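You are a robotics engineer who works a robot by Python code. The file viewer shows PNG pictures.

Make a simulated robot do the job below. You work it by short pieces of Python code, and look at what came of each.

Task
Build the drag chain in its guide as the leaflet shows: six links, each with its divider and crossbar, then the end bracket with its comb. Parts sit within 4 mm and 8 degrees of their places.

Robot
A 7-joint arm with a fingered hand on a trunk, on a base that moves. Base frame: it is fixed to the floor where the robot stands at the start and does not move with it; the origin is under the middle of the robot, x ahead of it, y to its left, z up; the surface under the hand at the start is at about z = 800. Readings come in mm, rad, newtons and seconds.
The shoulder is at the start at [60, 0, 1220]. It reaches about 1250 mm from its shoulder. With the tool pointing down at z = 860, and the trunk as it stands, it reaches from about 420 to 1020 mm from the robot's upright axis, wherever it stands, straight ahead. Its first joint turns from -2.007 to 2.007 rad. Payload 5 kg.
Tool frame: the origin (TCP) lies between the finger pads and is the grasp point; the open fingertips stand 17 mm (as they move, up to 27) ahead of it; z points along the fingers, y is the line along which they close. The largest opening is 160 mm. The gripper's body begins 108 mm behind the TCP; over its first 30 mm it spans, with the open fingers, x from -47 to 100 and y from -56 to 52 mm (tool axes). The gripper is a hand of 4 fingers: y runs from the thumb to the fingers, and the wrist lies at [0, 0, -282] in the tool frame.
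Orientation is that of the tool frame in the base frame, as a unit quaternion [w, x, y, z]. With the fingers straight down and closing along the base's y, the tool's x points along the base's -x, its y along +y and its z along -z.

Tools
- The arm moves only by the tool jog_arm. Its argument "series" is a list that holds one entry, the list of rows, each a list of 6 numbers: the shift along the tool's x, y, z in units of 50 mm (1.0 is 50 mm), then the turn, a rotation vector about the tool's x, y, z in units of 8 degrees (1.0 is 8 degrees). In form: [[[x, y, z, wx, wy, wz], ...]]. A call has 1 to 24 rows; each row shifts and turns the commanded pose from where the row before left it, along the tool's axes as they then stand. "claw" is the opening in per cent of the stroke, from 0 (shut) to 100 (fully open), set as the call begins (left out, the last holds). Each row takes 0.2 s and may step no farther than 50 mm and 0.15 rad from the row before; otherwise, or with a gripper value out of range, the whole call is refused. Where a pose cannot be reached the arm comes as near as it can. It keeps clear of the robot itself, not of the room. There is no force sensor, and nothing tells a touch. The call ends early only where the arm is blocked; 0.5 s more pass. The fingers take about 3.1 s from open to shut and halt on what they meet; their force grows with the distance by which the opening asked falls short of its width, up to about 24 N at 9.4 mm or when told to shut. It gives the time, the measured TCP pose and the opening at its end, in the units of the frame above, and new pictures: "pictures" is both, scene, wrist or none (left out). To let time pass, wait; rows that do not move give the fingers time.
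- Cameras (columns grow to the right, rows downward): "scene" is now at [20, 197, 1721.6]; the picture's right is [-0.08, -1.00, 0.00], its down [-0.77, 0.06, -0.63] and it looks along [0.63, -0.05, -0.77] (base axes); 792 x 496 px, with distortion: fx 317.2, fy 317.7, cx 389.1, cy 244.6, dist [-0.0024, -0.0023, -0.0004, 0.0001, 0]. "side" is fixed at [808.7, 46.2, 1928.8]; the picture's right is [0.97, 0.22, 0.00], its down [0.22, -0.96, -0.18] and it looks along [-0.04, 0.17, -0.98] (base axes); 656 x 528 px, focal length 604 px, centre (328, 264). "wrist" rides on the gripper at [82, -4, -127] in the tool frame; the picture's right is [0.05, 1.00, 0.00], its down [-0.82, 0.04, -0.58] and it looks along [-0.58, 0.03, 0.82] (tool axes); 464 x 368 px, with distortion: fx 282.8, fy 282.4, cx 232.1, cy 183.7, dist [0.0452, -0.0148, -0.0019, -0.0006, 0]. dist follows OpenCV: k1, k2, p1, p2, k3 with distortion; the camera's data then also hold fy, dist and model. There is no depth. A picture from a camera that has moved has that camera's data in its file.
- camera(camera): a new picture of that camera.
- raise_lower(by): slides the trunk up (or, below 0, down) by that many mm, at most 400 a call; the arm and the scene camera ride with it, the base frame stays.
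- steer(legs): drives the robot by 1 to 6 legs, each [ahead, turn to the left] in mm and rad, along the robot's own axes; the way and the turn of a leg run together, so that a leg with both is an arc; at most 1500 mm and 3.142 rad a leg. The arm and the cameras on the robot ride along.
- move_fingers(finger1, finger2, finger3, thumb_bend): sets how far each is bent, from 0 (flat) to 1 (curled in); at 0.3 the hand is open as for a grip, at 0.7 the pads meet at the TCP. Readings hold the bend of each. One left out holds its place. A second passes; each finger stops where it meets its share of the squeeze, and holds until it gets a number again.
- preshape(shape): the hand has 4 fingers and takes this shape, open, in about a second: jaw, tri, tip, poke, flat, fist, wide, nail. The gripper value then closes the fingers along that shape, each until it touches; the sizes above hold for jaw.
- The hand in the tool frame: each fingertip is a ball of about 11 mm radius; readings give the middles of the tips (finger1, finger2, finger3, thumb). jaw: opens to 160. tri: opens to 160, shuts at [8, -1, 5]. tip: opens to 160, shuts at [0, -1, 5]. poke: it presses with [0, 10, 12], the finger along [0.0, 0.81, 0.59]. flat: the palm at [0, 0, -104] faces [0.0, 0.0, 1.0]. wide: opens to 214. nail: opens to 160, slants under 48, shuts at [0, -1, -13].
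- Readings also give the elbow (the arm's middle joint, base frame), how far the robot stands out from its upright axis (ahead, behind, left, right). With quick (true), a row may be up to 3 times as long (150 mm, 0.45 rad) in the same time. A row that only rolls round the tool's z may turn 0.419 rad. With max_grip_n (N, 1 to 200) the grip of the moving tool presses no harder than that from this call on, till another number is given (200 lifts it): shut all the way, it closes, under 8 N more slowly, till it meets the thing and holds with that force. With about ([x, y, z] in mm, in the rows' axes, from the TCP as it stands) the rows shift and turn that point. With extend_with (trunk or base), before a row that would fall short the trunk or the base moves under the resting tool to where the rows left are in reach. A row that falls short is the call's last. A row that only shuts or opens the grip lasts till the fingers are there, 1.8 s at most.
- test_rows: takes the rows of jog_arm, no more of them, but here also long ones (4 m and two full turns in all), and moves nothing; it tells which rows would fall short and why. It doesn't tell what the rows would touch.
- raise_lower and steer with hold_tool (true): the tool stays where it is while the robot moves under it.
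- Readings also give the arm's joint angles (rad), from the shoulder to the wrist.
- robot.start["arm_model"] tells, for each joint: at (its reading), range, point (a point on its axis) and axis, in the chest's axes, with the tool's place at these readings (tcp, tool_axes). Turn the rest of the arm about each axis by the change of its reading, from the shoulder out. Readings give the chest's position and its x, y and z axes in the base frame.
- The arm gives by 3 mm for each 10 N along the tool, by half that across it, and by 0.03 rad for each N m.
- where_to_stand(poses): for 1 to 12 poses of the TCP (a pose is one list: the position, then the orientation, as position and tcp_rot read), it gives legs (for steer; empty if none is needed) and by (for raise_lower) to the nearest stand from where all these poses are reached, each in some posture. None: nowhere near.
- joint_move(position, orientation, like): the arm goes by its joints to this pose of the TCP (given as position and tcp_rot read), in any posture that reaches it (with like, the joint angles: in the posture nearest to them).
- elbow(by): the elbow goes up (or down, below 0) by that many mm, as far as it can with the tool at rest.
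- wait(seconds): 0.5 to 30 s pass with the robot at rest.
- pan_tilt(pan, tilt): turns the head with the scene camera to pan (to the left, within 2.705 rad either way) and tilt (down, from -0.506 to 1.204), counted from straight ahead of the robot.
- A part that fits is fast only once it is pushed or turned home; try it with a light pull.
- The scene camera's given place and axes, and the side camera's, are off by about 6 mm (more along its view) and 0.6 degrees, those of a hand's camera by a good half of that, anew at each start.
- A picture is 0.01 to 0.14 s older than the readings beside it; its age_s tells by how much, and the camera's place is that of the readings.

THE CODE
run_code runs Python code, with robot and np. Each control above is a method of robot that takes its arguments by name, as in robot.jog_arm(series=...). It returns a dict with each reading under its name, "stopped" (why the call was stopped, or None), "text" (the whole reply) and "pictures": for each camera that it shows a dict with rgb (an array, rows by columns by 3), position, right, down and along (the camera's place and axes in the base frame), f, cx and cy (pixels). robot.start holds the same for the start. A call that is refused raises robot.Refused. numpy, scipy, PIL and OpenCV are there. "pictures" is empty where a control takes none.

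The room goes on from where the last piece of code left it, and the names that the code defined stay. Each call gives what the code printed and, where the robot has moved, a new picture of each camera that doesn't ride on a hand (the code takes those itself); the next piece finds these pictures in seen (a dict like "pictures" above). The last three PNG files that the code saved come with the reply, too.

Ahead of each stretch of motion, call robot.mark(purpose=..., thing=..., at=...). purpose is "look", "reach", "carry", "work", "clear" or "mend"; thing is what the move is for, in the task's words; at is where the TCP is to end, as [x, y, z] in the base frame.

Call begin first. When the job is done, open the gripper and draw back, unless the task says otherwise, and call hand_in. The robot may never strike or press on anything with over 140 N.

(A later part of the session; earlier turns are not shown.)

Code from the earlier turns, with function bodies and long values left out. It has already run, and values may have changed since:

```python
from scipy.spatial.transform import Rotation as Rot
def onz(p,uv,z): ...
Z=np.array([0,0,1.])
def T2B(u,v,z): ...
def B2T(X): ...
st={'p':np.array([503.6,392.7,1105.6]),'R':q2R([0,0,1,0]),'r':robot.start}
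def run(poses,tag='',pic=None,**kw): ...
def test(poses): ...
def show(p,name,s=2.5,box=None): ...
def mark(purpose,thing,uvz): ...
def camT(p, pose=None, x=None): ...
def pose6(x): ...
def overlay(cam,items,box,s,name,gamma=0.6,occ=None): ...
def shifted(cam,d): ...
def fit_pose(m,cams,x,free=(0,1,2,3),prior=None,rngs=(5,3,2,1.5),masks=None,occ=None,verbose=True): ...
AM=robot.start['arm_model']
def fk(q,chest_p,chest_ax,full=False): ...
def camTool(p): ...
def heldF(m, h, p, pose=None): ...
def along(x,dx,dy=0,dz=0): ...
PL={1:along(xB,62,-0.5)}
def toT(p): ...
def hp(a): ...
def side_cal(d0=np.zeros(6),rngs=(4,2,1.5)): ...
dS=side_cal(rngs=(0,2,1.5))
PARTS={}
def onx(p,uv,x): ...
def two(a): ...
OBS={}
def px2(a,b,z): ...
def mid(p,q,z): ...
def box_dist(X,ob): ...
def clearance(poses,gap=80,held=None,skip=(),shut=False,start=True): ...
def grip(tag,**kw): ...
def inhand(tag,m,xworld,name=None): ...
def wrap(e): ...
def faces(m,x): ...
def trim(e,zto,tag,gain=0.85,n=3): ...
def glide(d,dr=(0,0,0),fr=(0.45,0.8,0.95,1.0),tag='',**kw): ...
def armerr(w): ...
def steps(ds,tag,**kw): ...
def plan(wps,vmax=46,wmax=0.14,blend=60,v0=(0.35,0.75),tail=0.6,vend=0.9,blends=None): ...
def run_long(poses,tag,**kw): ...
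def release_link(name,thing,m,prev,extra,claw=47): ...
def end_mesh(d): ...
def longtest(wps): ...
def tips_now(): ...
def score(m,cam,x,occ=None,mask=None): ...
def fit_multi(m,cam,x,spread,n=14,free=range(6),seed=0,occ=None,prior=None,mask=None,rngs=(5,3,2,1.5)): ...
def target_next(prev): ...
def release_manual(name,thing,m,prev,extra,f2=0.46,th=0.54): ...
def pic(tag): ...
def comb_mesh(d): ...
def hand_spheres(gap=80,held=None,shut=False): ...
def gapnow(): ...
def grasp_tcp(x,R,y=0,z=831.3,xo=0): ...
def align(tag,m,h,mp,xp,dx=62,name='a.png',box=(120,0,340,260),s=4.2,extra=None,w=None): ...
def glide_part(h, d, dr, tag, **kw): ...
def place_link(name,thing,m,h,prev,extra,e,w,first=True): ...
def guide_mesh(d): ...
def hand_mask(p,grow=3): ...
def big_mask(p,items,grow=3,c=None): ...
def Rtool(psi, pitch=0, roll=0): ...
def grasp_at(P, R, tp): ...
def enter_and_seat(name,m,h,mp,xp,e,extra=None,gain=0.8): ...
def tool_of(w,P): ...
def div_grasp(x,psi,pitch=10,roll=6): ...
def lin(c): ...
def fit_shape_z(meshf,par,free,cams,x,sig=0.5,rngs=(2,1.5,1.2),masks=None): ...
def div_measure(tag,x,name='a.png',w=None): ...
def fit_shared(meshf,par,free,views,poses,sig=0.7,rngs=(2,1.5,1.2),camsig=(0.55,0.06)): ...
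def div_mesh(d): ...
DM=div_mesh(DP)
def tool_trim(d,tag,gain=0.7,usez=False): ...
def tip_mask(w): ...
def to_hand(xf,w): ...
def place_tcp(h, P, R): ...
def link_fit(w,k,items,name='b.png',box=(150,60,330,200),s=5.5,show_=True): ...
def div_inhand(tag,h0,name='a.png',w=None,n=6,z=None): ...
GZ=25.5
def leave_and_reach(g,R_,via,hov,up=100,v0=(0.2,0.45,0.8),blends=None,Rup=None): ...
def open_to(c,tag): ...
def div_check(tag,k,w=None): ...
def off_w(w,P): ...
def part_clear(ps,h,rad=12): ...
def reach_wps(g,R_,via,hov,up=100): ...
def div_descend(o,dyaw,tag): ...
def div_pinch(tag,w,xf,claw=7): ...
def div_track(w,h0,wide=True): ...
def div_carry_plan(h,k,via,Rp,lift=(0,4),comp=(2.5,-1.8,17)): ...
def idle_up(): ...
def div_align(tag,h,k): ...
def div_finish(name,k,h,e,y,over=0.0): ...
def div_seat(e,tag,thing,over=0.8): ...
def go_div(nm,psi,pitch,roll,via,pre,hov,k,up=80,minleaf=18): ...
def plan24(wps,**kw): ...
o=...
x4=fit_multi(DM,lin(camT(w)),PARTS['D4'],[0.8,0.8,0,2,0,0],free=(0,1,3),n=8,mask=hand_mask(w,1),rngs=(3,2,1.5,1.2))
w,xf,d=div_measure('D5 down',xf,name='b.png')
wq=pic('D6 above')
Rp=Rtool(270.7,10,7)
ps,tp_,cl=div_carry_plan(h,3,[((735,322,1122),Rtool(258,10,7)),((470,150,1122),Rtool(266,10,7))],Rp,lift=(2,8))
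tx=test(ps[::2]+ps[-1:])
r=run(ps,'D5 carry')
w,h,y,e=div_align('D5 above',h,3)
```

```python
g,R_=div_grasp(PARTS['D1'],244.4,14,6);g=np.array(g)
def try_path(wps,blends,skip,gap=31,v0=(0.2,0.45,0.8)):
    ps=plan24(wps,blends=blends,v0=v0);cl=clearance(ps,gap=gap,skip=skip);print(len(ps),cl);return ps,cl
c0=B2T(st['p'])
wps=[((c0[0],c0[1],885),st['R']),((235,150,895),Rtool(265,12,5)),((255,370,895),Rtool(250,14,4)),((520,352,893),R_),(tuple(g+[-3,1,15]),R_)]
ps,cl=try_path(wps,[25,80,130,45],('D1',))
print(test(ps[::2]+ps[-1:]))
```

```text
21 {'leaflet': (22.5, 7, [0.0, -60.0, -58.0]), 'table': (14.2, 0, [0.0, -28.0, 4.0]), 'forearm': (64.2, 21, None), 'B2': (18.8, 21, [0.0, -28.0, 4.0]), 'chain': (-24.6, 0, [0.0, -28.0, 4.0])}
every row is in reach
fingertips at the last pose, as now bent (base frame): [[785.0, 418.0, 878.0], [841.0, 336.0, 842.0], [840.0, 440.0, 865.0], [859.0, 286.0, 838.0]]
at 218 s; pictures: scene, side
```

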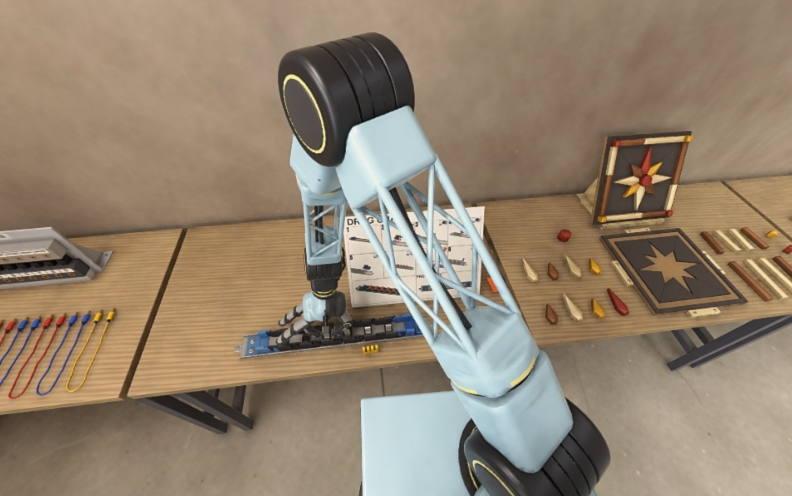

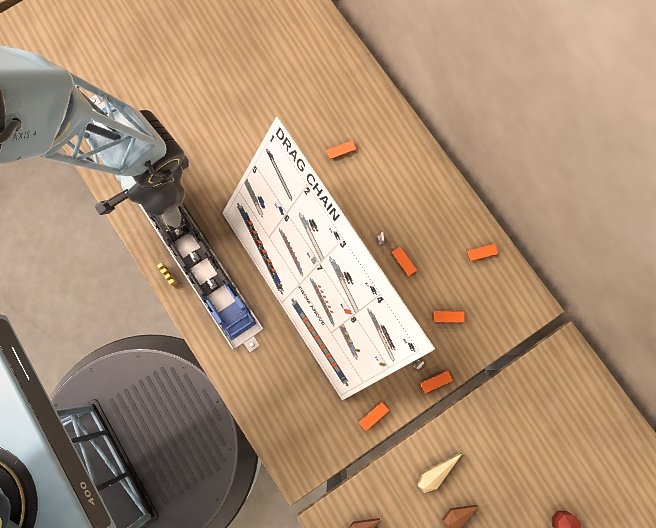

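```python
wps=[((c0[0],c0[1],890),st['R']),((225,150,900),Rtool(265,12,5)),((250,372,900),Rtool(250,14,4)),((546,340,898),R_),(tuple(g+[-2,2,34]),R_),(tuple(g+[-1.5,-0.5,15]),R_)]
ps,cl=try_path(wps,[25,80,130,45,12],())
assert len(ps)<=24 and cl['leaflet'][0]>18 and cl['D1'][0]>2
mark('reach','divider of link 2',g);r=run(ps,'D1 hover');print(r['joint angles'])
w,xf,d=div_measure('D1 hover',PARTS['D1']);show(w,'b.png',2);o=off_w(w,xf[:3]+Z*GZ);print('world offset',o)
```

```text
22 {'leaflet': (23.8, 18, [84.0, -4.0, -135.0]), 'table': (14.2, 0, [0.0, -28.0, 4.0]), 'forearm': (63.3, 22, None), 'D1': (7.6, 22, [0.0, -28.0, 4.0]), 'B2': (19.1, 22, [0.0, -28.0, 4.0]), 'chain': (-24.6, 0, [0.0, -28.0, 4.0])}
[D1 hover] t=223.2 at [558.23 312.33 845.9 ] err [-0.98  1.42  0.81] ang [-0.    0.17 -0.11] gap 30.2 stopped None
[-0.145, 0.988, -0.183, 1.531, 0.468, 0.871, -1.47]
best [558.3  310.76 799.8  -26.54   0.     0.  ] score 7.81
pinch error (tool) [-4.26 -2.82 14.39] arm [-1.05  0.6   0.2 ]
world offset [  1.4   -0.03 -15.21]
at 223 s; pictures: scene, side, a.png, b.png
```

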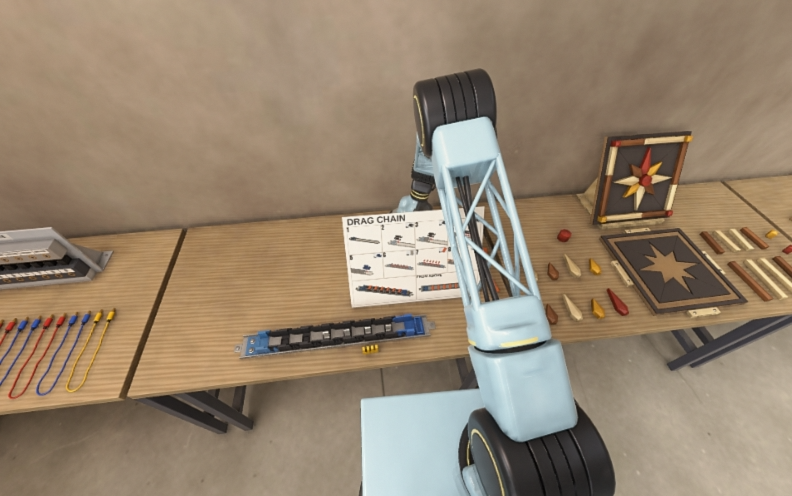

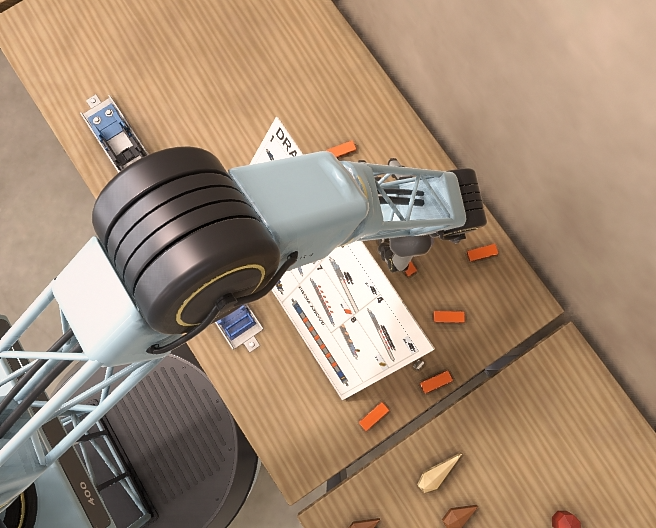

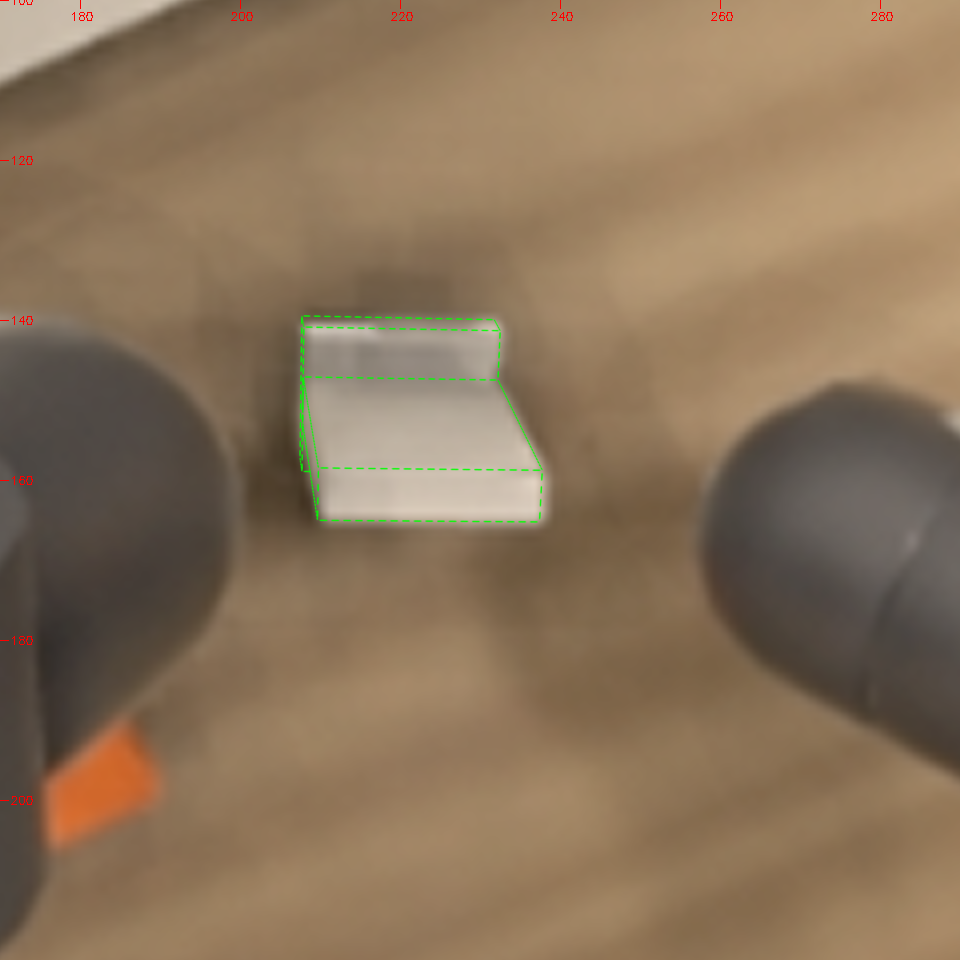

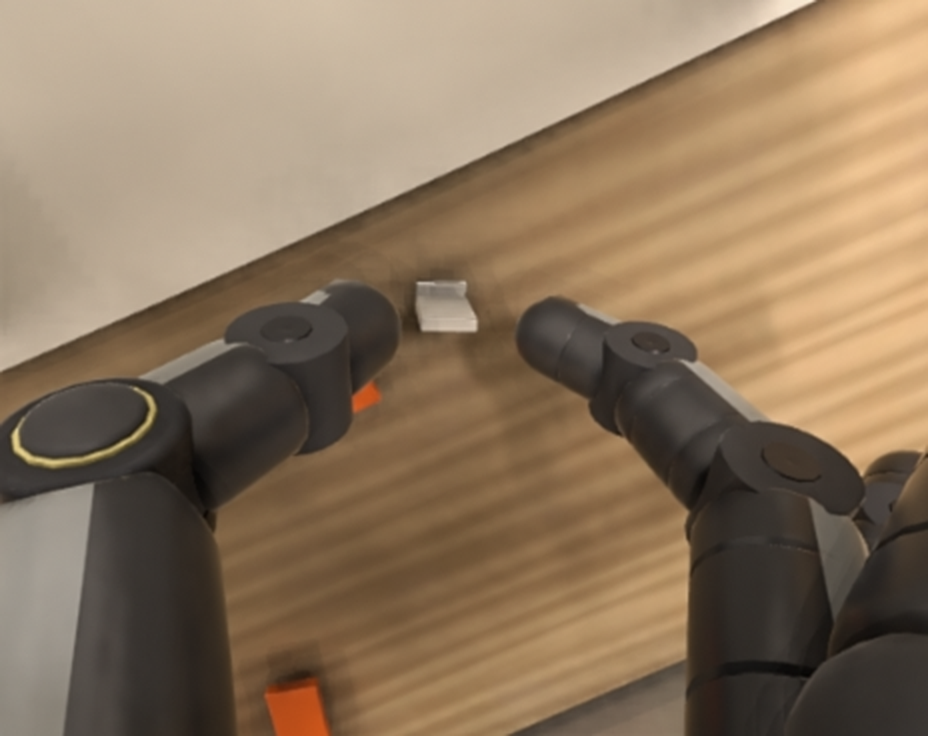

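```python
r=div_descend(o+[0,-0.2,0.2],-0.6,'D1 down')
w,xf,d=div_measure('D1 down',xf,name='b.png')
if abs(d[0])<1.15 and abs(d[1])<1.8: w,h=div_pinch('D1 grip',w,xf)
```

```text
[D1 down] t=224.7 at [560.14 312.34 830.2 ] err [-0.48  1.66  0.11] ang [-0.04 -0.04 -0.08] gap 30.2 stopped None
best [557.98 311.6  799.8  -27.31   0.     0.  ] score 8.29
pinch error (tool) [ 0.24  1.16 -0.07] arm [-0.26  1.29 -0.24]
[D1 grip] t=226.1 at [558.54 313.17 829.  ] err [-2.08  2.48 -1.09] ang [-0.04 -0.04 -0.08] gap 14.9 stopped None
[0.05, 0.68, 0.07, 0.66] [[30.1, 119.9, -11.1], [-0.3, 16.8, 5.1], [-30.5, 118.7, -8.5], [0.0, -19.3, 4.5]]
h0 [  -5.94   -1.12   29.53  -88.95    5.72 -165.86]
h [  -6.16   -1.81   29.53  -88.55    6.89 -166.5 ] pinch [-0.29  1.32  4.91] score 7.19
at 226 s; pictures: scene, side, b.png, a.png
```

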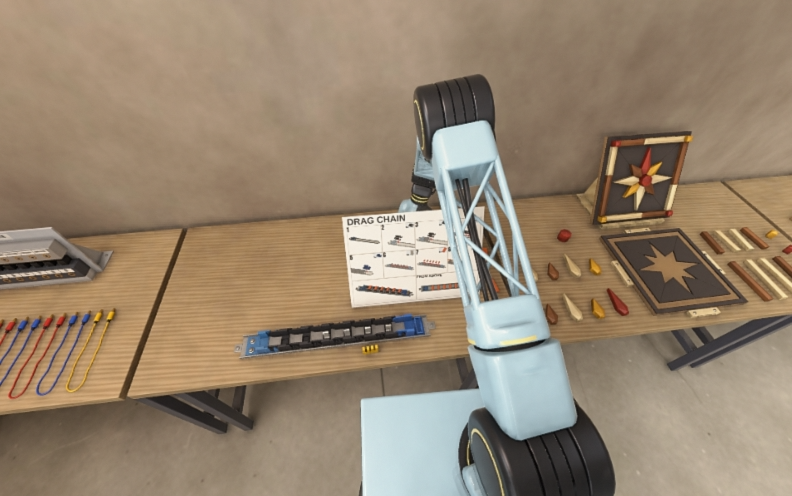

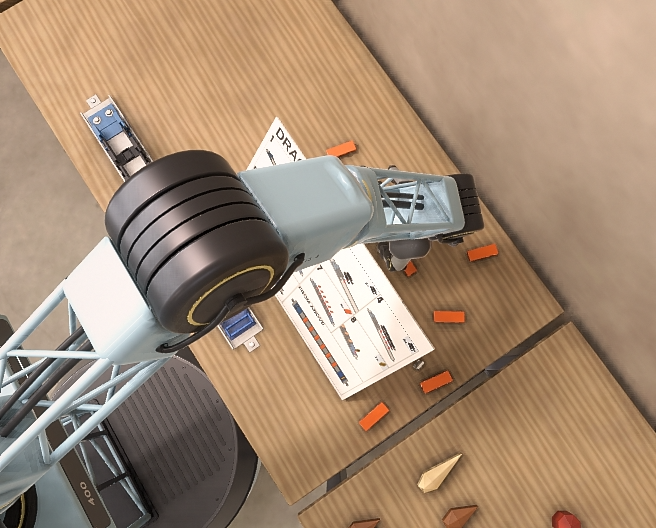

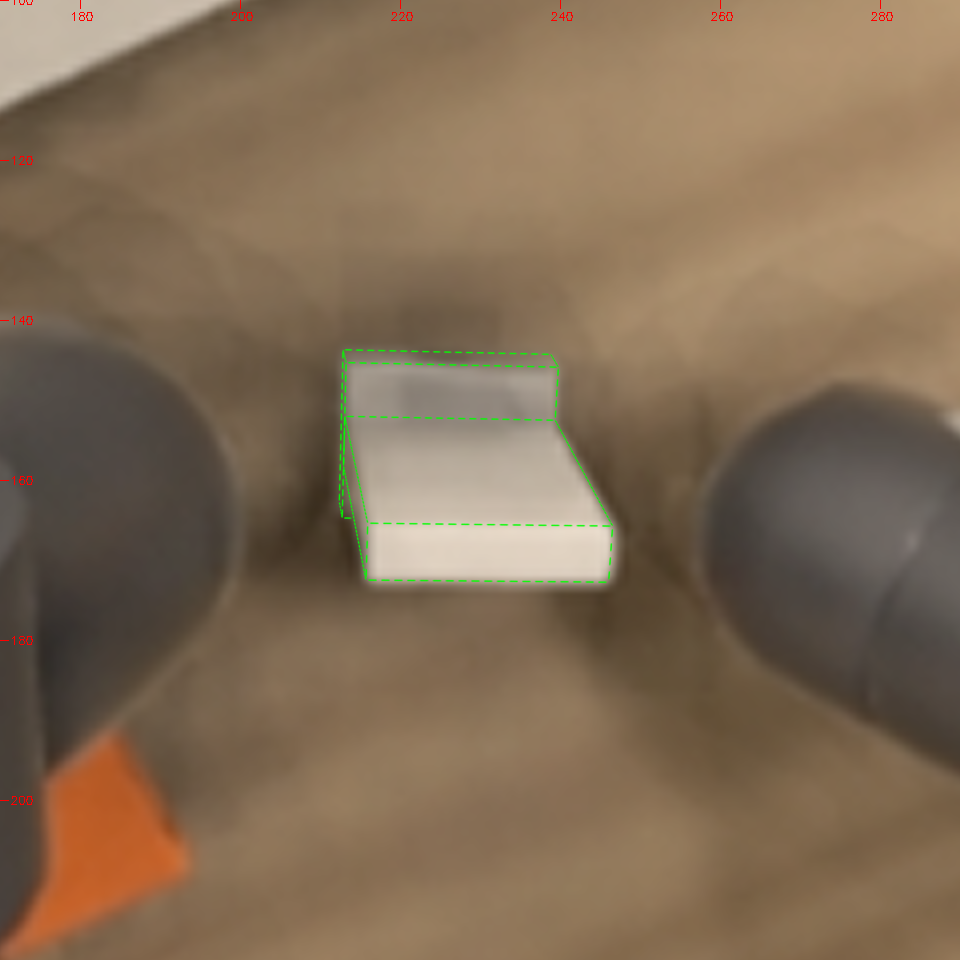

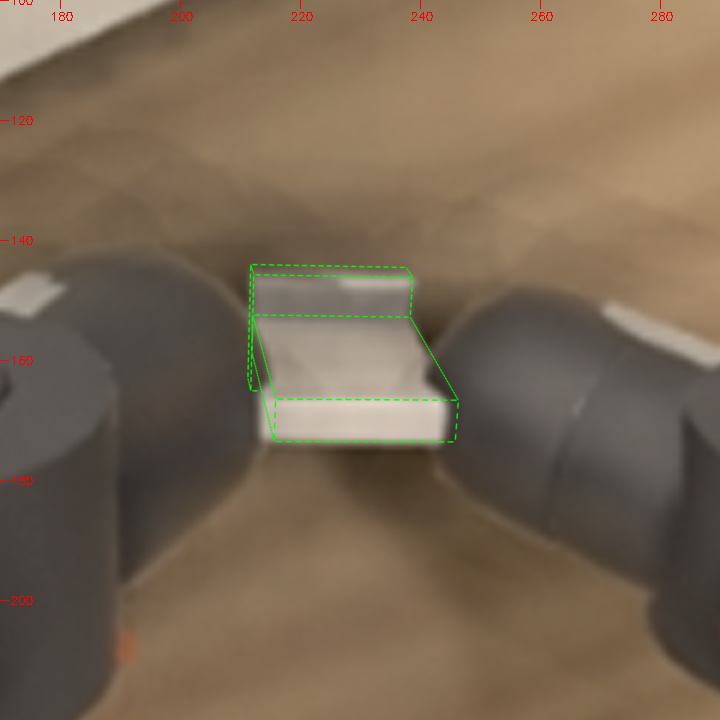

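```python
def div_track(w,h0,wide=True):
    c=lin(camTool(w));mk=tip_mask(w);best=None;h0=np.array(h0,float)
    for dp in ((0,-1.5,-3,-4.5,1.5) if wide else (0,)):
        x=h0.copy();x[4]+=dp
        if wide: t,R=pose6(x);x[1]+=0.55-(t+R@[0,0,GZ])[1]
        x=fit_pose(DM,[c],x,free=(0,1,3,4,5),prior=[1,0.5,0.4,2,1,1],masks=[mk],rngs=(1.5,1.2,1.2),verbose=False);t,R=pose6(x)
        s=score(DM,c,x,mask=mk)-0.8*max(0,abs((t+R@[0,0,GZ])[1]-0.55)-0.3)
        if best is None or s>best[0]: best=(s,x)
    h=best[1];t,R=pose6(h);print('h',h,'pinch',t+R@[0,0,GZ],'score %.2f'%best[0]);overlay(c,[(DM,h,(0,255,0))],(170,100,290,220),6,'a.png',0.8);return h
h=div_track(w,h)
wq=pic('D5 above');y=link_fit(wq,2,[heldF(DM,[-5.45,-1.83,29.45,-87.86,5.48,-169.21],wq)],show_=False);PL[2][:2]=y[:2]
OBS.pop('D1')
Rp=Rtool(270.7,13,7);P=along(PL[2],0,0,2.8)[:3];tp_=np.array(place_tcp(h,P,Rp));hov=tp_+[1.5,-1.8,17];c0=B2T(st['p'])
wps=[((c0[0]-2,c0[1]+3,858),st['R']),((535,345,905),st['R']),((245,372,915),Rtool(250,14,4)),((hov[0]+8,hov[1]+10,915),Rp),((hov[0]+1,hov[1],875),Rp),(tuple(hov),Rp)]
ps,cl=try_path(wps,[12,45,130,45,12],('chain',),gap=14,v0=(0.15,0.45,0.8));print(part_clear(ps,h))
tx=test(ps[::2]+ps[-1:]);print(tx.split('\n')[0])
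```

```text
h [  -6.75   -1.67   29.53  -89.1     4.76 -165.61] pinch [-0.44  0.48  4.92] score 8.03
link 2 [204.28  -2.85 803.     0.05   0.     0.  ] with z [204.25  -2.8  802.91  -0.07   0.     0.  ] score 5.74
22 {'leaflet': (27.3, 2, [84.0, -4.0, -135.0]), 'table': (11.2, 0, [0.0, -20.0, 4.0]), 'forearm': (52.8, 0, None), 'B2': (9.0, 0, [0.0, -20.0, 4.0])}
109.72471372421954
every row is in reach
at 226 s; pictures: scene, side, a.png
```

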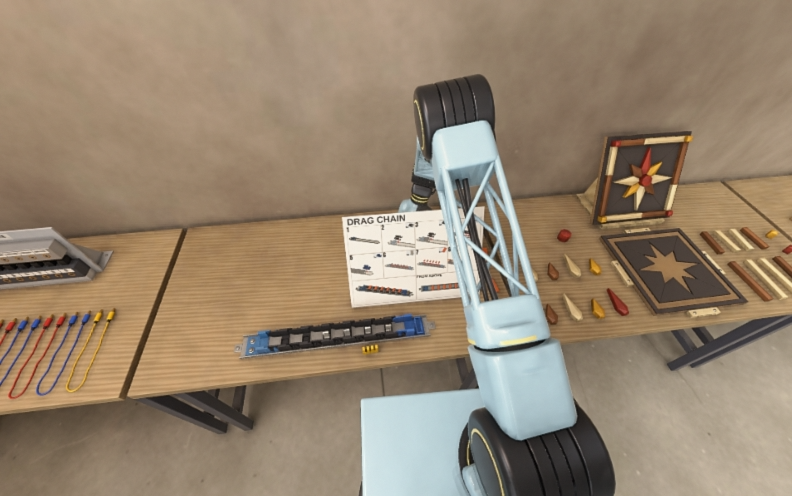

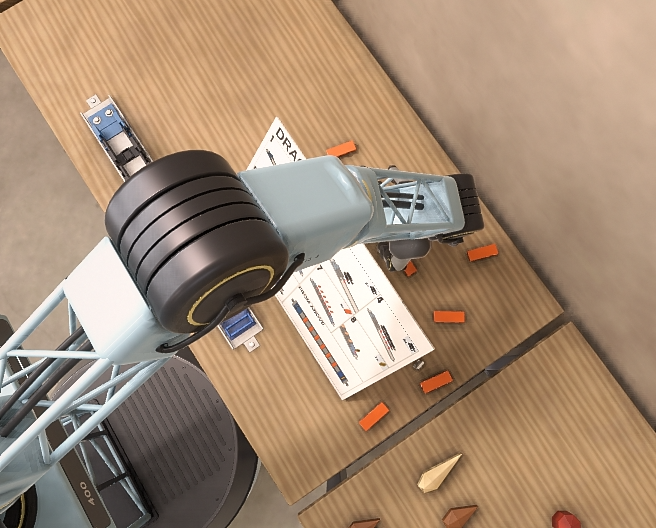

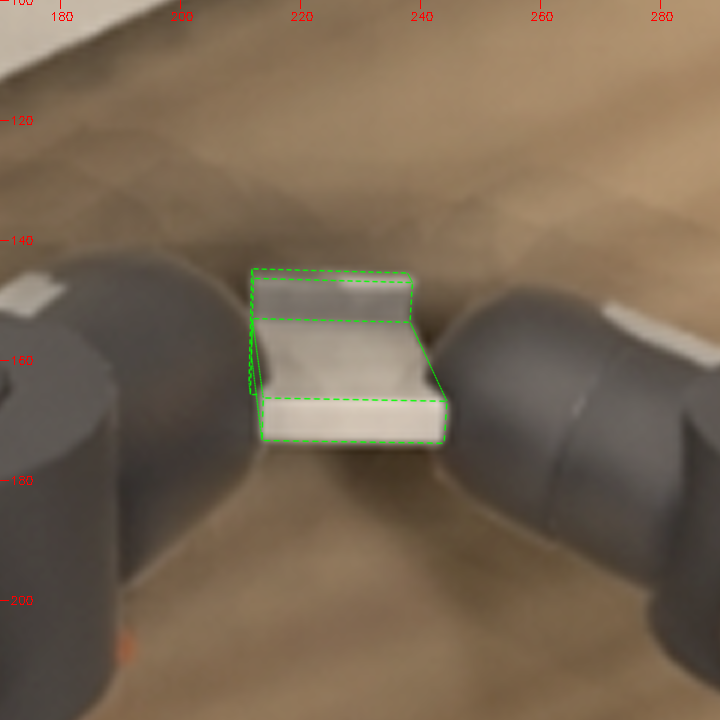

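```python
mark('carry','divider of link 2',tp_)
idle_up()
r=run(ps,'D1 carry');print(r['joint angles'],r['bend'],r['fingertips'])
w,h,y,e=div_align('D1 above',h,2)
```

```text
[idle up] t=227.0 at [558.54 313.17 829.  ] err [-2.08  2.48 -1.09] ang [-0.04 -0.04 -0.08] gap 133.0 stopped None
[0.02, 0.67, 0.03, 0.67] [[29.7, 124.5, -15.1], [0.4, 15.9, 6.1], [-30.5, 122.9, -12.5], [0.3, -19.1, 3.6]]
[D1 carry] t=231.7 at [207.72  -1.88 853.9 ] err [0.02 2.63 0.83] ang [-0.06 -0.11 -0.  ] gap 133.7 stopped None
[-0.703, 0.773, 0.021, 2.033, 0.485, 0.49, -1.34] [0.01, 0.67, 0.03, 0.67] [[30.2, 125.5, -15.9], [0.4, 15.9, 6.1], [-30.5, 122.9, -12.5], [0.3, -19.1, 3.6]]
h [  -6.93   -1.05   29.53  -89.39    4.51 -165.32] pinch [-0.49  0.96  4.94] score 8.66
link 2 [203.86  -2.79 803.     0.05   0.     0.  ] with z [203.91  -2.53 801.69  -0.27   0.     0.  ] score 5.49
divider - place [ 0.96  0.1  18.63 -0.22  2.16  1.56] arm [-0.33  2.    0.29]
idle tips [[85.0, -26.0, 890.0], [86.0, 32.0, 873.0]]
at 232 s; pictures: scene, side, a.png, b.png
```

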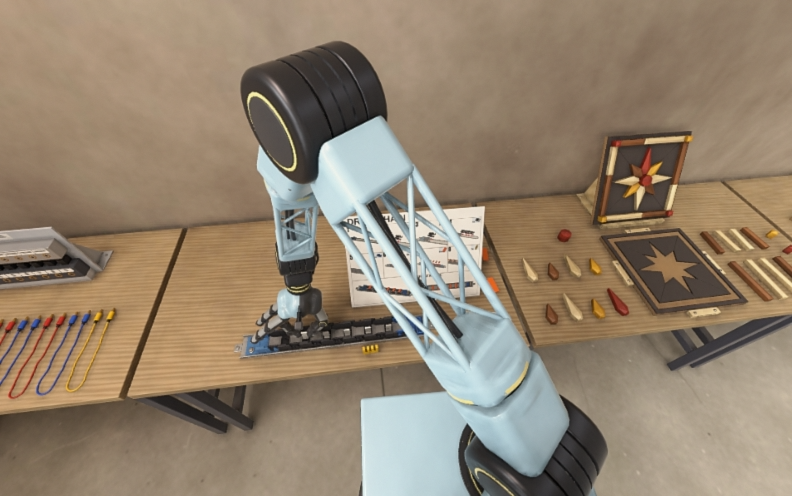

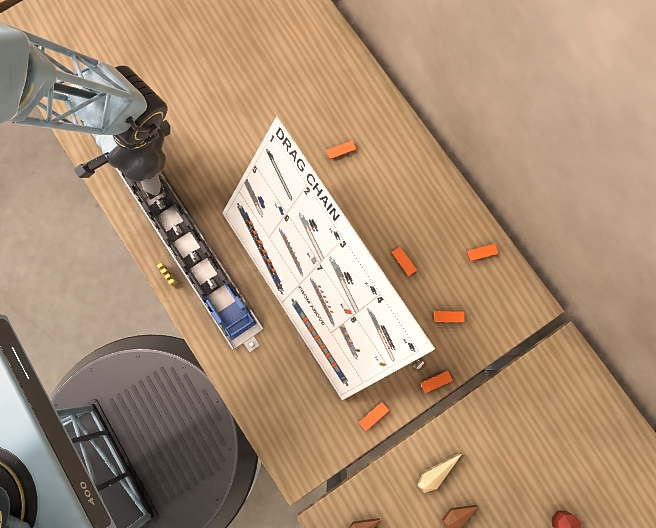

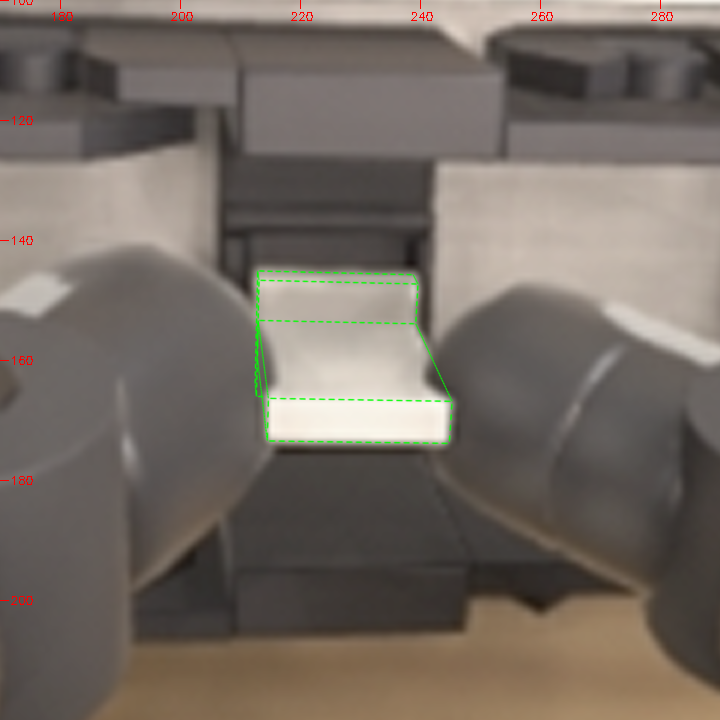

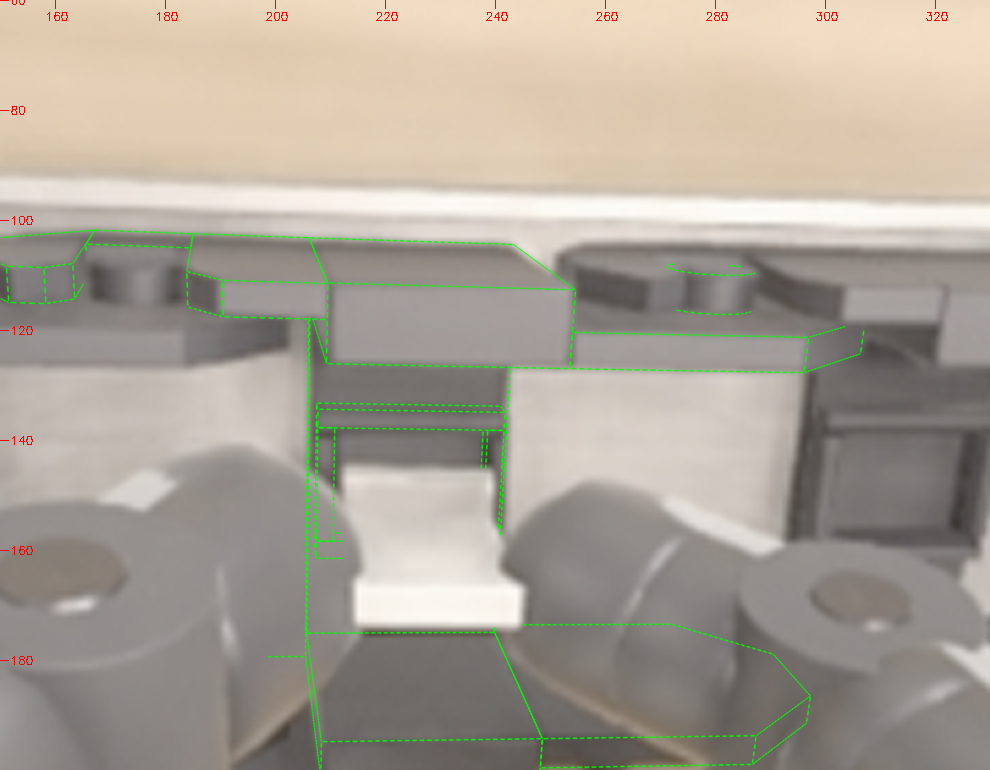

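```python
e[2]-=0.6
div_finish('D1',2,h,e,y,over=0)
```

```text
[D1 seat] t=233.4 at [205.82  -3.8  835.7 ] err [-1.49  0.81  0.65] ang [-0.06 -0.11 -0.  ] gap 133.4 stopped None
h [  -7.13   -0.85   29.53  -90.38    4.96 -166.11] pinch [-0.99  1.25  4.87] score 8.45
link 2 [204.83  -3.23 803.     0.05   0.     0.  ] with z [204.81  -3.11 802.31  -0.09   0.     0.  ] score 5.10
seated [-1.48  0.22  0.16  0.61  1.96  0.92] [-1.28  1.42  0.49]
[D1 open] t=234.8 at [206.27  -3.11 836.1 ] err [-1.04  1.5   1.05] ang [-0.06 -0.11 -0.  ] gap 29.7 stopped None
link 2 [204.87  -3.38 803.     0.05   0.     0.  ] with z [204.83  -3.32 802.63  -0.19   0.     0.  ] score 5.17
best [205.36  -3.21 805.43  -0.2   -1.96  -0.29] score 9.50
divider - place [ 0.53  0.11  0.   -0.01 -1.96 -0.29]
at 235 s; pictures: scene, side, b.png, a.png
```

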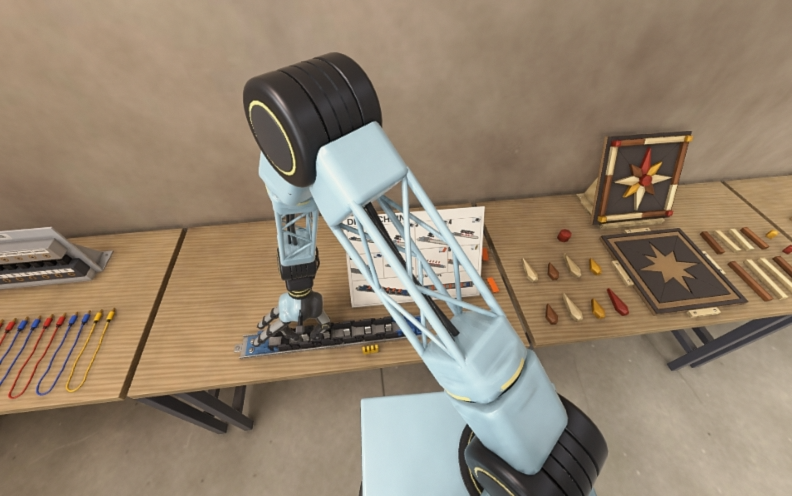

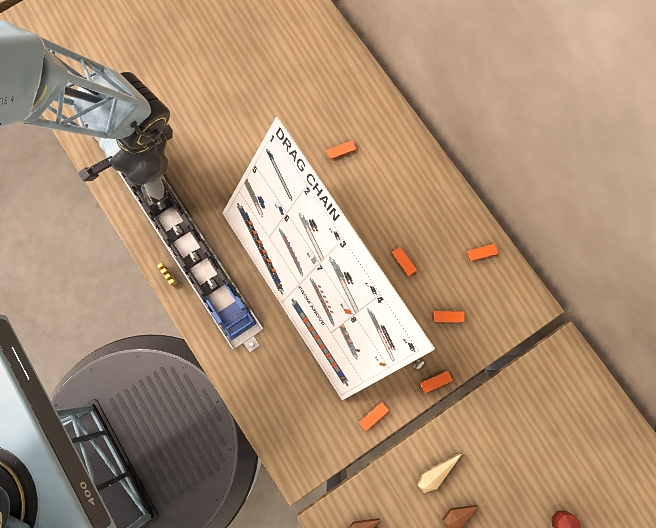

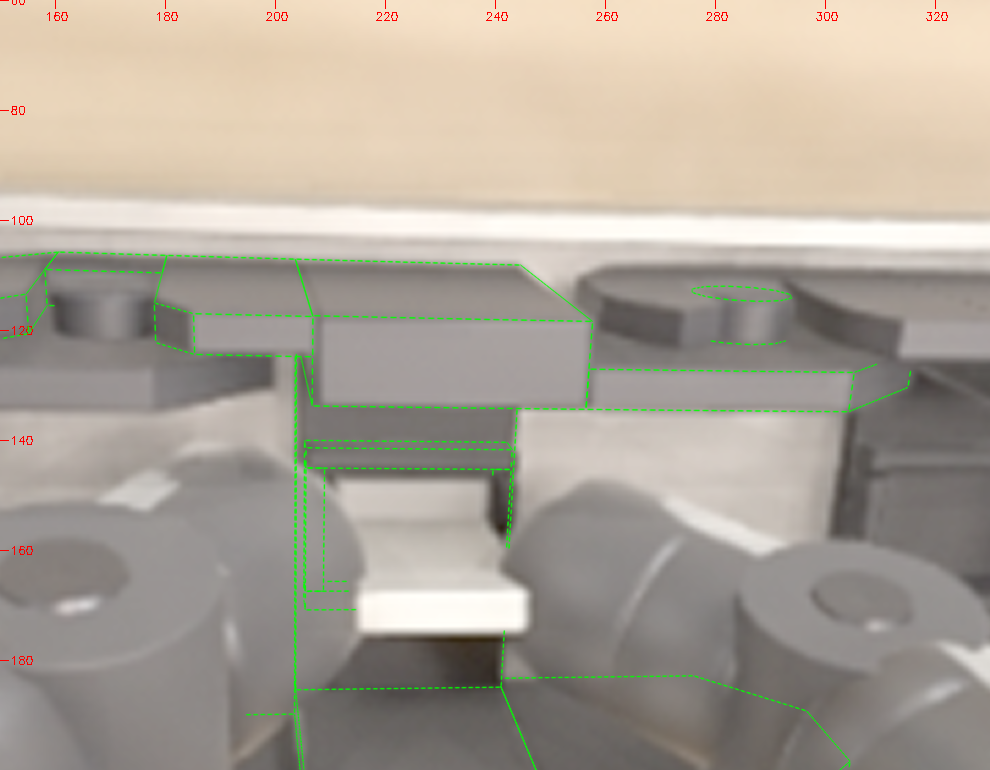

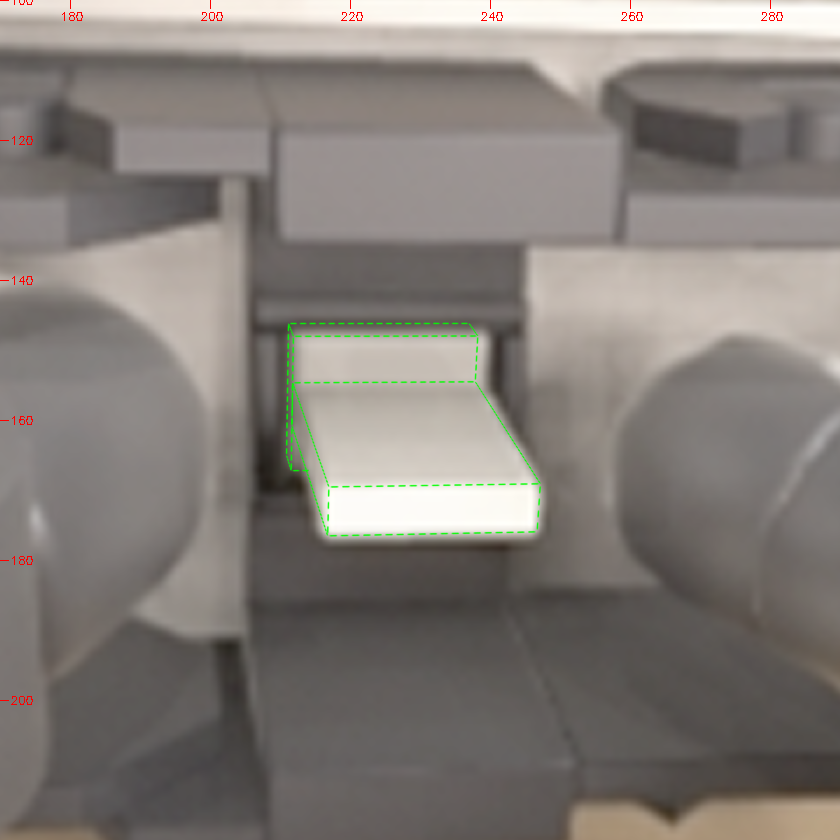

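```python
print(AM if not isinstance(AM,dict) else [j['range'] for j in AM.get('joints',[])] or AM.keys())
g,R_=div_grasp(PARTS['D4'],372.4,-20,6);g=np.array(g);c0=B2T(st['p'])
wps=[((c0[0],c0[1],895),st['R']),((560,55,1000),Rtool(310,5,6)),((850,110,990),Rtool(360,-15,6)),(tuple(g+[22,-4,70]),R_),(tuple(g+[3,0,15]),R_)]
ps,cl=try_path(wps,[30,150,90,35],('chain',))
print(test(ps[::2]+ps[-1:]))
for psi,pitch,roll in((372.4,-20,6),(372.4,-16,6),(372.4,-24,6),(372.4,-20,3)):
    g2,R2=div_grasp(PARTS['D4'],psi,pitch,roll);print(psi,pitch,roll,clearance([(T2B(*g2),R2)],gap=30,start=False,skip=('D4',)))
```

```text
dict_keys(['at', 'range', 'point', 'axis', 'slides', 'tcp', 'tool_axes'])
24 {'leaflet': (26.2, 24, [-30.0, 102.0, -40.0]), 'table': (14.9, 0, [0.0, -28.0, 4.0]), 'forearm': (68.1, 24, None), 'D4': (7.5, 24, [0.0, -28.0, 4.0])}
every row is in reach
fingertips at the last pose, as now bent (base frame): [[938.0, -34.0, 861.0], [954.0, 70.0, 842.0], [890.0, -4.0, 881.0], [980.0, 116.0, 838.0]]
372.4 -20 6 {'leaflet': (21.6, 0, [-30.0, 110.0, -31.0]), 'table': (10.5, 0, [0.0, -28.0, 4.0]), 'forearm': (58.9, 0, None), 'B5': (19.5, 0, [0.0, 26.0, 6.0])}
372.4 -16 6 {'leaflet': (17.8, 0, [-30.0, 102.0, -40.0]), 'table': (10.5, 0, [0.0, -28.0, 4.0]), 'forearm': (45.9, 0, None), 'B5': (19.6, 0, [0.0, 26.0, 6.0])}
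372.4 -24 6 {'leaflet': (24.8, 0, [-30.0, 117.0, -23.0]), 'table': (10.6, 0, [0.0, -28.0, 4.0]), 'forearm': (71.4, 0, None), 'B5': (19.4, 0, [0.0, 26.0, 6.0])}
372.4 -20 3 {'leaflet': (20.0, 0, [-30.0, 117.0, -23.0]), 'table': (11.9, 0, [0.0, -28.0, 4.0]), 'forearm': (60.7, 0, None), 'B5': (19.3, 0, [0.0, 26.0, 6.0]), 'B6': (24.1, 0, [30.0, 124.0, -14.0])}
at 235 s; pictures: scene, side
```

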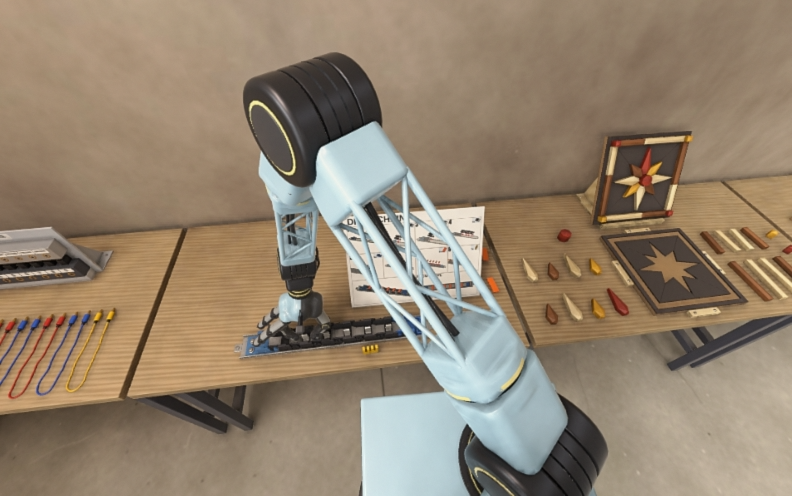

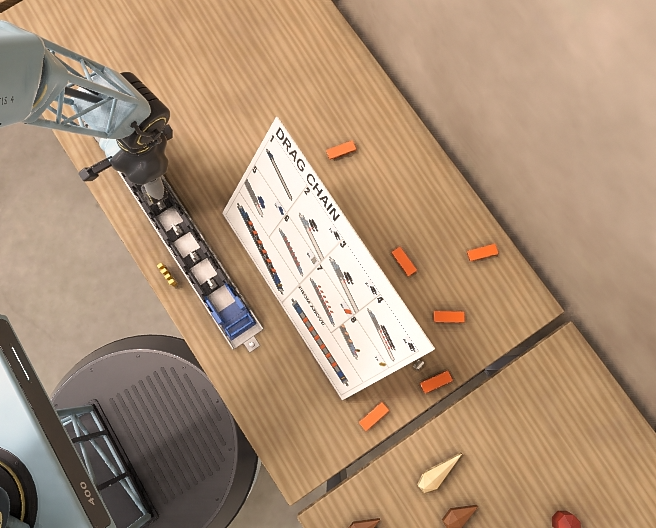

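```python
print(AM['range'])
wq=pic('D5 hover');print('foot corner',onz(camT(wq),[(295,101),(289,2)],802))
sc=shifted(toT(seen['side']),dS);print('side corners',onz(sc,[(345,399)],803),onz(sc,[(434,348)],1066))
def ik_path(ps,q0=None):
    r=st['r'];q=np.array(r['joint angles'] if q0 is None else q0,float);cp,ca=r['chest position'],r['chest axes'];out=[]
    for p,R in ps:
        for it in range(8):
            t,Rq=fk(q,cp,ca);e=np.r_[(p-t)/300,Rot.from_matrix(R@Rq.T).as_rotvec()]
            if np.abs(e).max()<1e-4: break
            J=[]
            for k in range(7):
                dq=q.copy();dq[k]+=1e-5;t2,R2=fk(dq,cp,ca);J.append(np.r_[(t2-t)/300,Rot.from_matrix(R2@Rq.T).as_rotvec()]/1e-5)
            J=np.array(J).T;q=q+J.T@np.linalg.solve(J@J.T+1e-4*np.eye(6),e)
        out.append(q.copy())
    return np.array(out)
Q=ik_path(ps);print(Q[::3],Q[-1])
hh=np.array([10.3,-2.2,28.5,-90,5.5,160]);Rp=Rtool(270,-20,6);tp_=np.array(place_tcp(hh,along(PL[1],0,0,2.8)[:3],Rp));print(tp_)
sv=(st['p'],st['R']);st['p'],st['R']=T2B(*g),R_
wps2=[(tuple(g+[4,0,30]),R_),(tuple(g+[30,-6,85]),R_),((850,105,1000),Rtool(360,-15,6)),((540,60,1010),Rtool(310,0,6)),((tp_[0]+10,tp_[1],920),Rp),(tuple(tp_+[0,0,17]),Rp)]
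ps2=plan24(wps2,blends=[12,35,90,150,45]);print(len(ps2),clearance(ps2,gap=14,skip=('chain','D4')))
st['p'],st['R']=sv
Q2=ik_path(ps2,Q[-1]);print(Q2[::2],Q2[-1])
```

```text
[[-1.95477, 1.95477], [-0.31416, 2.70526], [-2.56563, 2.56563], [0.03491, 2.56563], [-2.86234, 2.86234], [-2.00713, 2.00713], [-3.00197, 3.00197]]
foot corner [[766.91 272.52 802.  ]
 [765.67 219.96 802.  ]]
side corners [[767.56  86.07 803.  ]] [[ 766.04  232.14 1066.  ]]
[[-0.7   0.79  0.03  2.03  0.49  0.47 -1.34]
 [-0.63  0.63  0.    2.13  0.39  0.55 -1.47]
 [-0.41  0.49 -0.02  2.24  0.23  0.57 -1.83]
 [-0.15  0.41 -0.03  2.28  0.09  0.59 -2.26]
 [ 0.3   0.43  0.09  2.2   0.11  0.64 -3.03]
 [ 0.62  0.59  0.2   1.97  0.08  0.8  -3.64]
 [ 0.57  0.9   0.26  1.62  0.01  0.93 -3.8 ]
 [ 0.54  0.98  0.26  1.59  0.01  0.88 -3.79]] [ 0.54  0.98  0.26  1.59  0.01  0.87 -3.79]
[143.89  -3.09 836.27]
24 {'leaflet': (21.6, 0, [-30.0, 110.0, -31.0]), 'table': (11.3, 0, [0.0, -20.0, 4.0]), 'forearm': (58.9, 0, None), 'B5': (19.2, 0, [0.0, 18.0, 6.0])}
[[ 0.54  0.98  0.26  1.6   0.01  0.88 -3.79]
 [ 0.59  0.85  0.26  1.65  0.02  0.95 -3.8 ]
 [ 0.65  0.64  0.23  1.89  0.06  0.86 -3.73]
 [ 0.54  0.49  0.18  2.1   0.12  0.73 -3.43]
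 [ 0.31  0.4   0.13  2.23  0.16  0.62 -3.  ]
 [ 0.01  0.36  0.06  2.3   0.15  0.55 -2.49]
 [-0.21  0.35  0.05  2.36  0.21  0.42 -2.13]
 [-0.46  0.39  0.03  2.39  0.28  0.22 -1.82]
 [-0.83  0.46 -0.13  2.37  0.37  0.08 -1.5 ]
 [-1.24  0.59 -0.35  2.27  0.53  0.03 -1.25]
 [-1.3   0.75 -0.33  2.19  0.61 -0.04 -1.16]
 [-1.28  0.77 -0.3   2.18  0.61 -0.07 -1.16]] [-1.28  0.77 -0.3   2.18  0.61 -0.07 -1.16]
at 235 s; pictures: none, as the robot has not moved
```

```python
c0=B2T(st['p'])
wps=[((c0[0],c0[1],885),st['R']),((330,15,990),Rtool(205,5,5)),((590,55,1030),Rtool(115,0,5)),((845,115,990),Rtool(35,-15,6)),(tuple(g+[24,-6,72]),R_),(tuple(g+[2.5,-1,15]),R_)]
ps=plan(wps,vmax=56,wmax=0.30,blends=[22,120,150,90,35],v0=(0.15,0.4,0.75),tail=0.62)
print(len(ps),clearance(ps,gap=31,skip=()))
Q=ik_path(ps);print(Q[::2],Q[-1]);print('max joint step',np.abs(np.diff(Q,axis=0)).max(0))
print(test(ps))
print([B2T(p).round(0).tolist() for p,R in ps[:5]])
```

```text
24 {'leaflet': (18.0, 17, [0.0, -60.0, -58.0]), 'table': (14.9, 0, [0.0, -28.0, 4.0]), 'forearm': (67.6, 24, None), 'D4': (6.7, 24, [0.0, -28.0, 4.0]), 'chain': (-23.9, 0, [0.0, -28.0, 4.0])}
[[-0.69  0.79  0.03  2.03  0.49  0.47 -1.35]
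 [-0.72  0.67 -0.02  2.09  0.51  0.51 -1.24]
 [-0.79  0.51 -0.19  2.25  0.65  0.43 -0.87]
 [-0.96  0.4  -0.46  2.36  0.66  0.39 -0.4 ]
 [-1.06  0.38 -0.75  2.41  0.63  0.44  0.03]
 [-1.06  0.44 -0.99  2.4   0.65  0.52  0.38]
 [-0.89  0.61 -1.1   2.29  0.74  0.73  0.65]
 [-0.61  0.83 -1.13  2.1   0.82  1.02  0.96]
 [-0.36  1.03 -1.11  1.85  0.92  1.28  1.36]
 [-0.25  1.18 -1.01  1.63  1.09  1.39  1.71]
 [-0.25  1.24 -0.96  1.6   1.15  1.35  1.75]
 [-0.25  1.25 -0.96  1.6   1.16  1.34  1.75]] [-0.25  1.25 -0.95  1.6   1.16  1.34  1.75]
max joint step [0.14 0.11 0.15 0.13 0.09 0.14 0.24]
every row is in reach
fingertips at the last pose, as now bent (base frame): [[937.0, -34.0, 862.0], [953.0, 69.0, 842.0], [889.0, -4.0, 882.0], [979.0, 115.0, 839.0]]
[[207.0, -5.0, 843.0], [207.0, -5.0, 865.0], [221.0, -2.0, 897.0], [252.0, 3.0, 924.0], [283.0, 7.0, 948.0]]
at 235 s; pictures: scene, side
```

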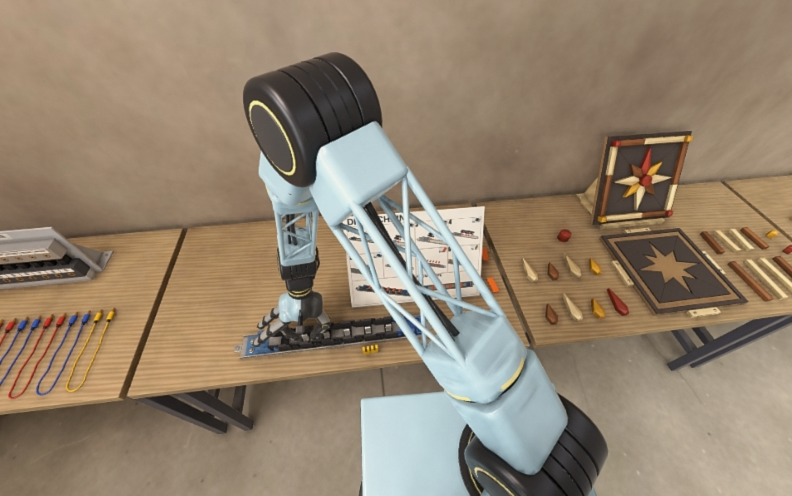

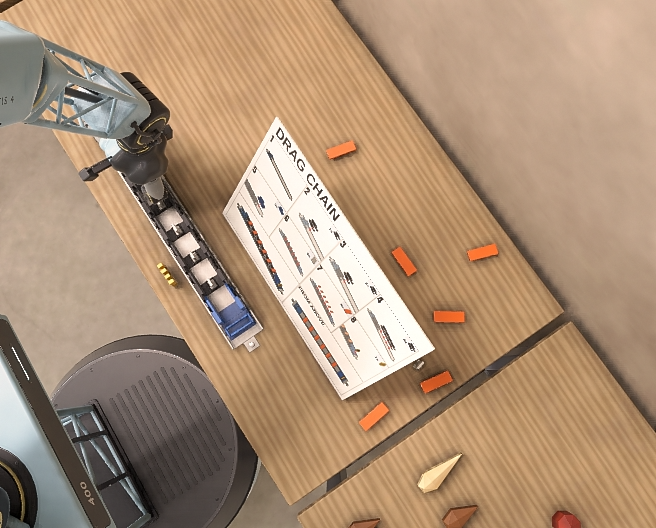

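```python
wps=[((c0[0],c0[1],900),st['R']),((330,12,995),Rtool(205,5,5)),((590,52,1030),Rtool(115,0,5)),((872,108,990),Rtool(35,-15,6)),(tuple(g+[28,-6,72]),R_),(tuple(g+[2.5,-1,15]),R_)]
ps=plan(wps,vmax=60,wmax=0.31,blends=[22,120,150,90,35],v0=(0.12,0.35,0.7),tail=0.62)
cl=clearance(ps,gap=31,skip=('chain',));print(len(ps),cl);print([B2T(p).round(0).tolist() for p,R in ps[:4]+ps[-7:]])
tx=test(ps);assert len(ps)<=24 and cl['leaflet'][0]>22 and 'every row' in tx
mark('reach','divider of link 1',g);r=run(ps,'D4 hover',quick=True);print(r['joint angles'],B2T(np.array(r['elbow'])))
w,xf,d=div_measure('D4 hover',PARTS['D4']);show(w,'b.png',2);o=off_w(w,xf[:3]+Z*GZ);print('world offset',o)
```

```text
24 {'leaflet': (25.9, 24, [-30.0, 95.0, -48.0]), 'table': (14.9, 0, [0.0, -28.0, 4.0]), 'forearm': (67.6, 24, None), 'D4': (6.7, 24, [0.0, -28.0, 4.0])}
[[207.0, -5.0, 842.0], [207.0, -5.0, 862.0], [213.0, -4.0, 900.0], [244.0, 0.0, 928.0], [842.0, 177.0, 939.0], [822.0, 217.0, 903.0], [805.0, 229.0, 868.0], [798.0, 230.0, 853.0], [796.0, 231.0, 848.0], [795.0, 231.0, 846.0], [795.0, 231.0, 845.0]]
[D4 hover] t=240.1 at [793.17 232.99 845.8 ] err [-1.41  1.8   0.86] ang [ 0.09  0.2  -0.1 ] gap 30.1 stopped None
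[-0.237, 1.237, -0.932, 1.599, 1.145, 1.325, 1.754] [ 537.81   93.1  1356.6 ]
best [790.18 230.45 799.8  -77.93   0.     0.  ] score 5.77
pinch error (tool) [ 3.61 -0.92 15.28] arm [-1.21  1.43  0.6 ]
world offset [ -1.7   -1.02 -15.6 ]
at 240 s; pictures: scene, side, a.png, b.png
```

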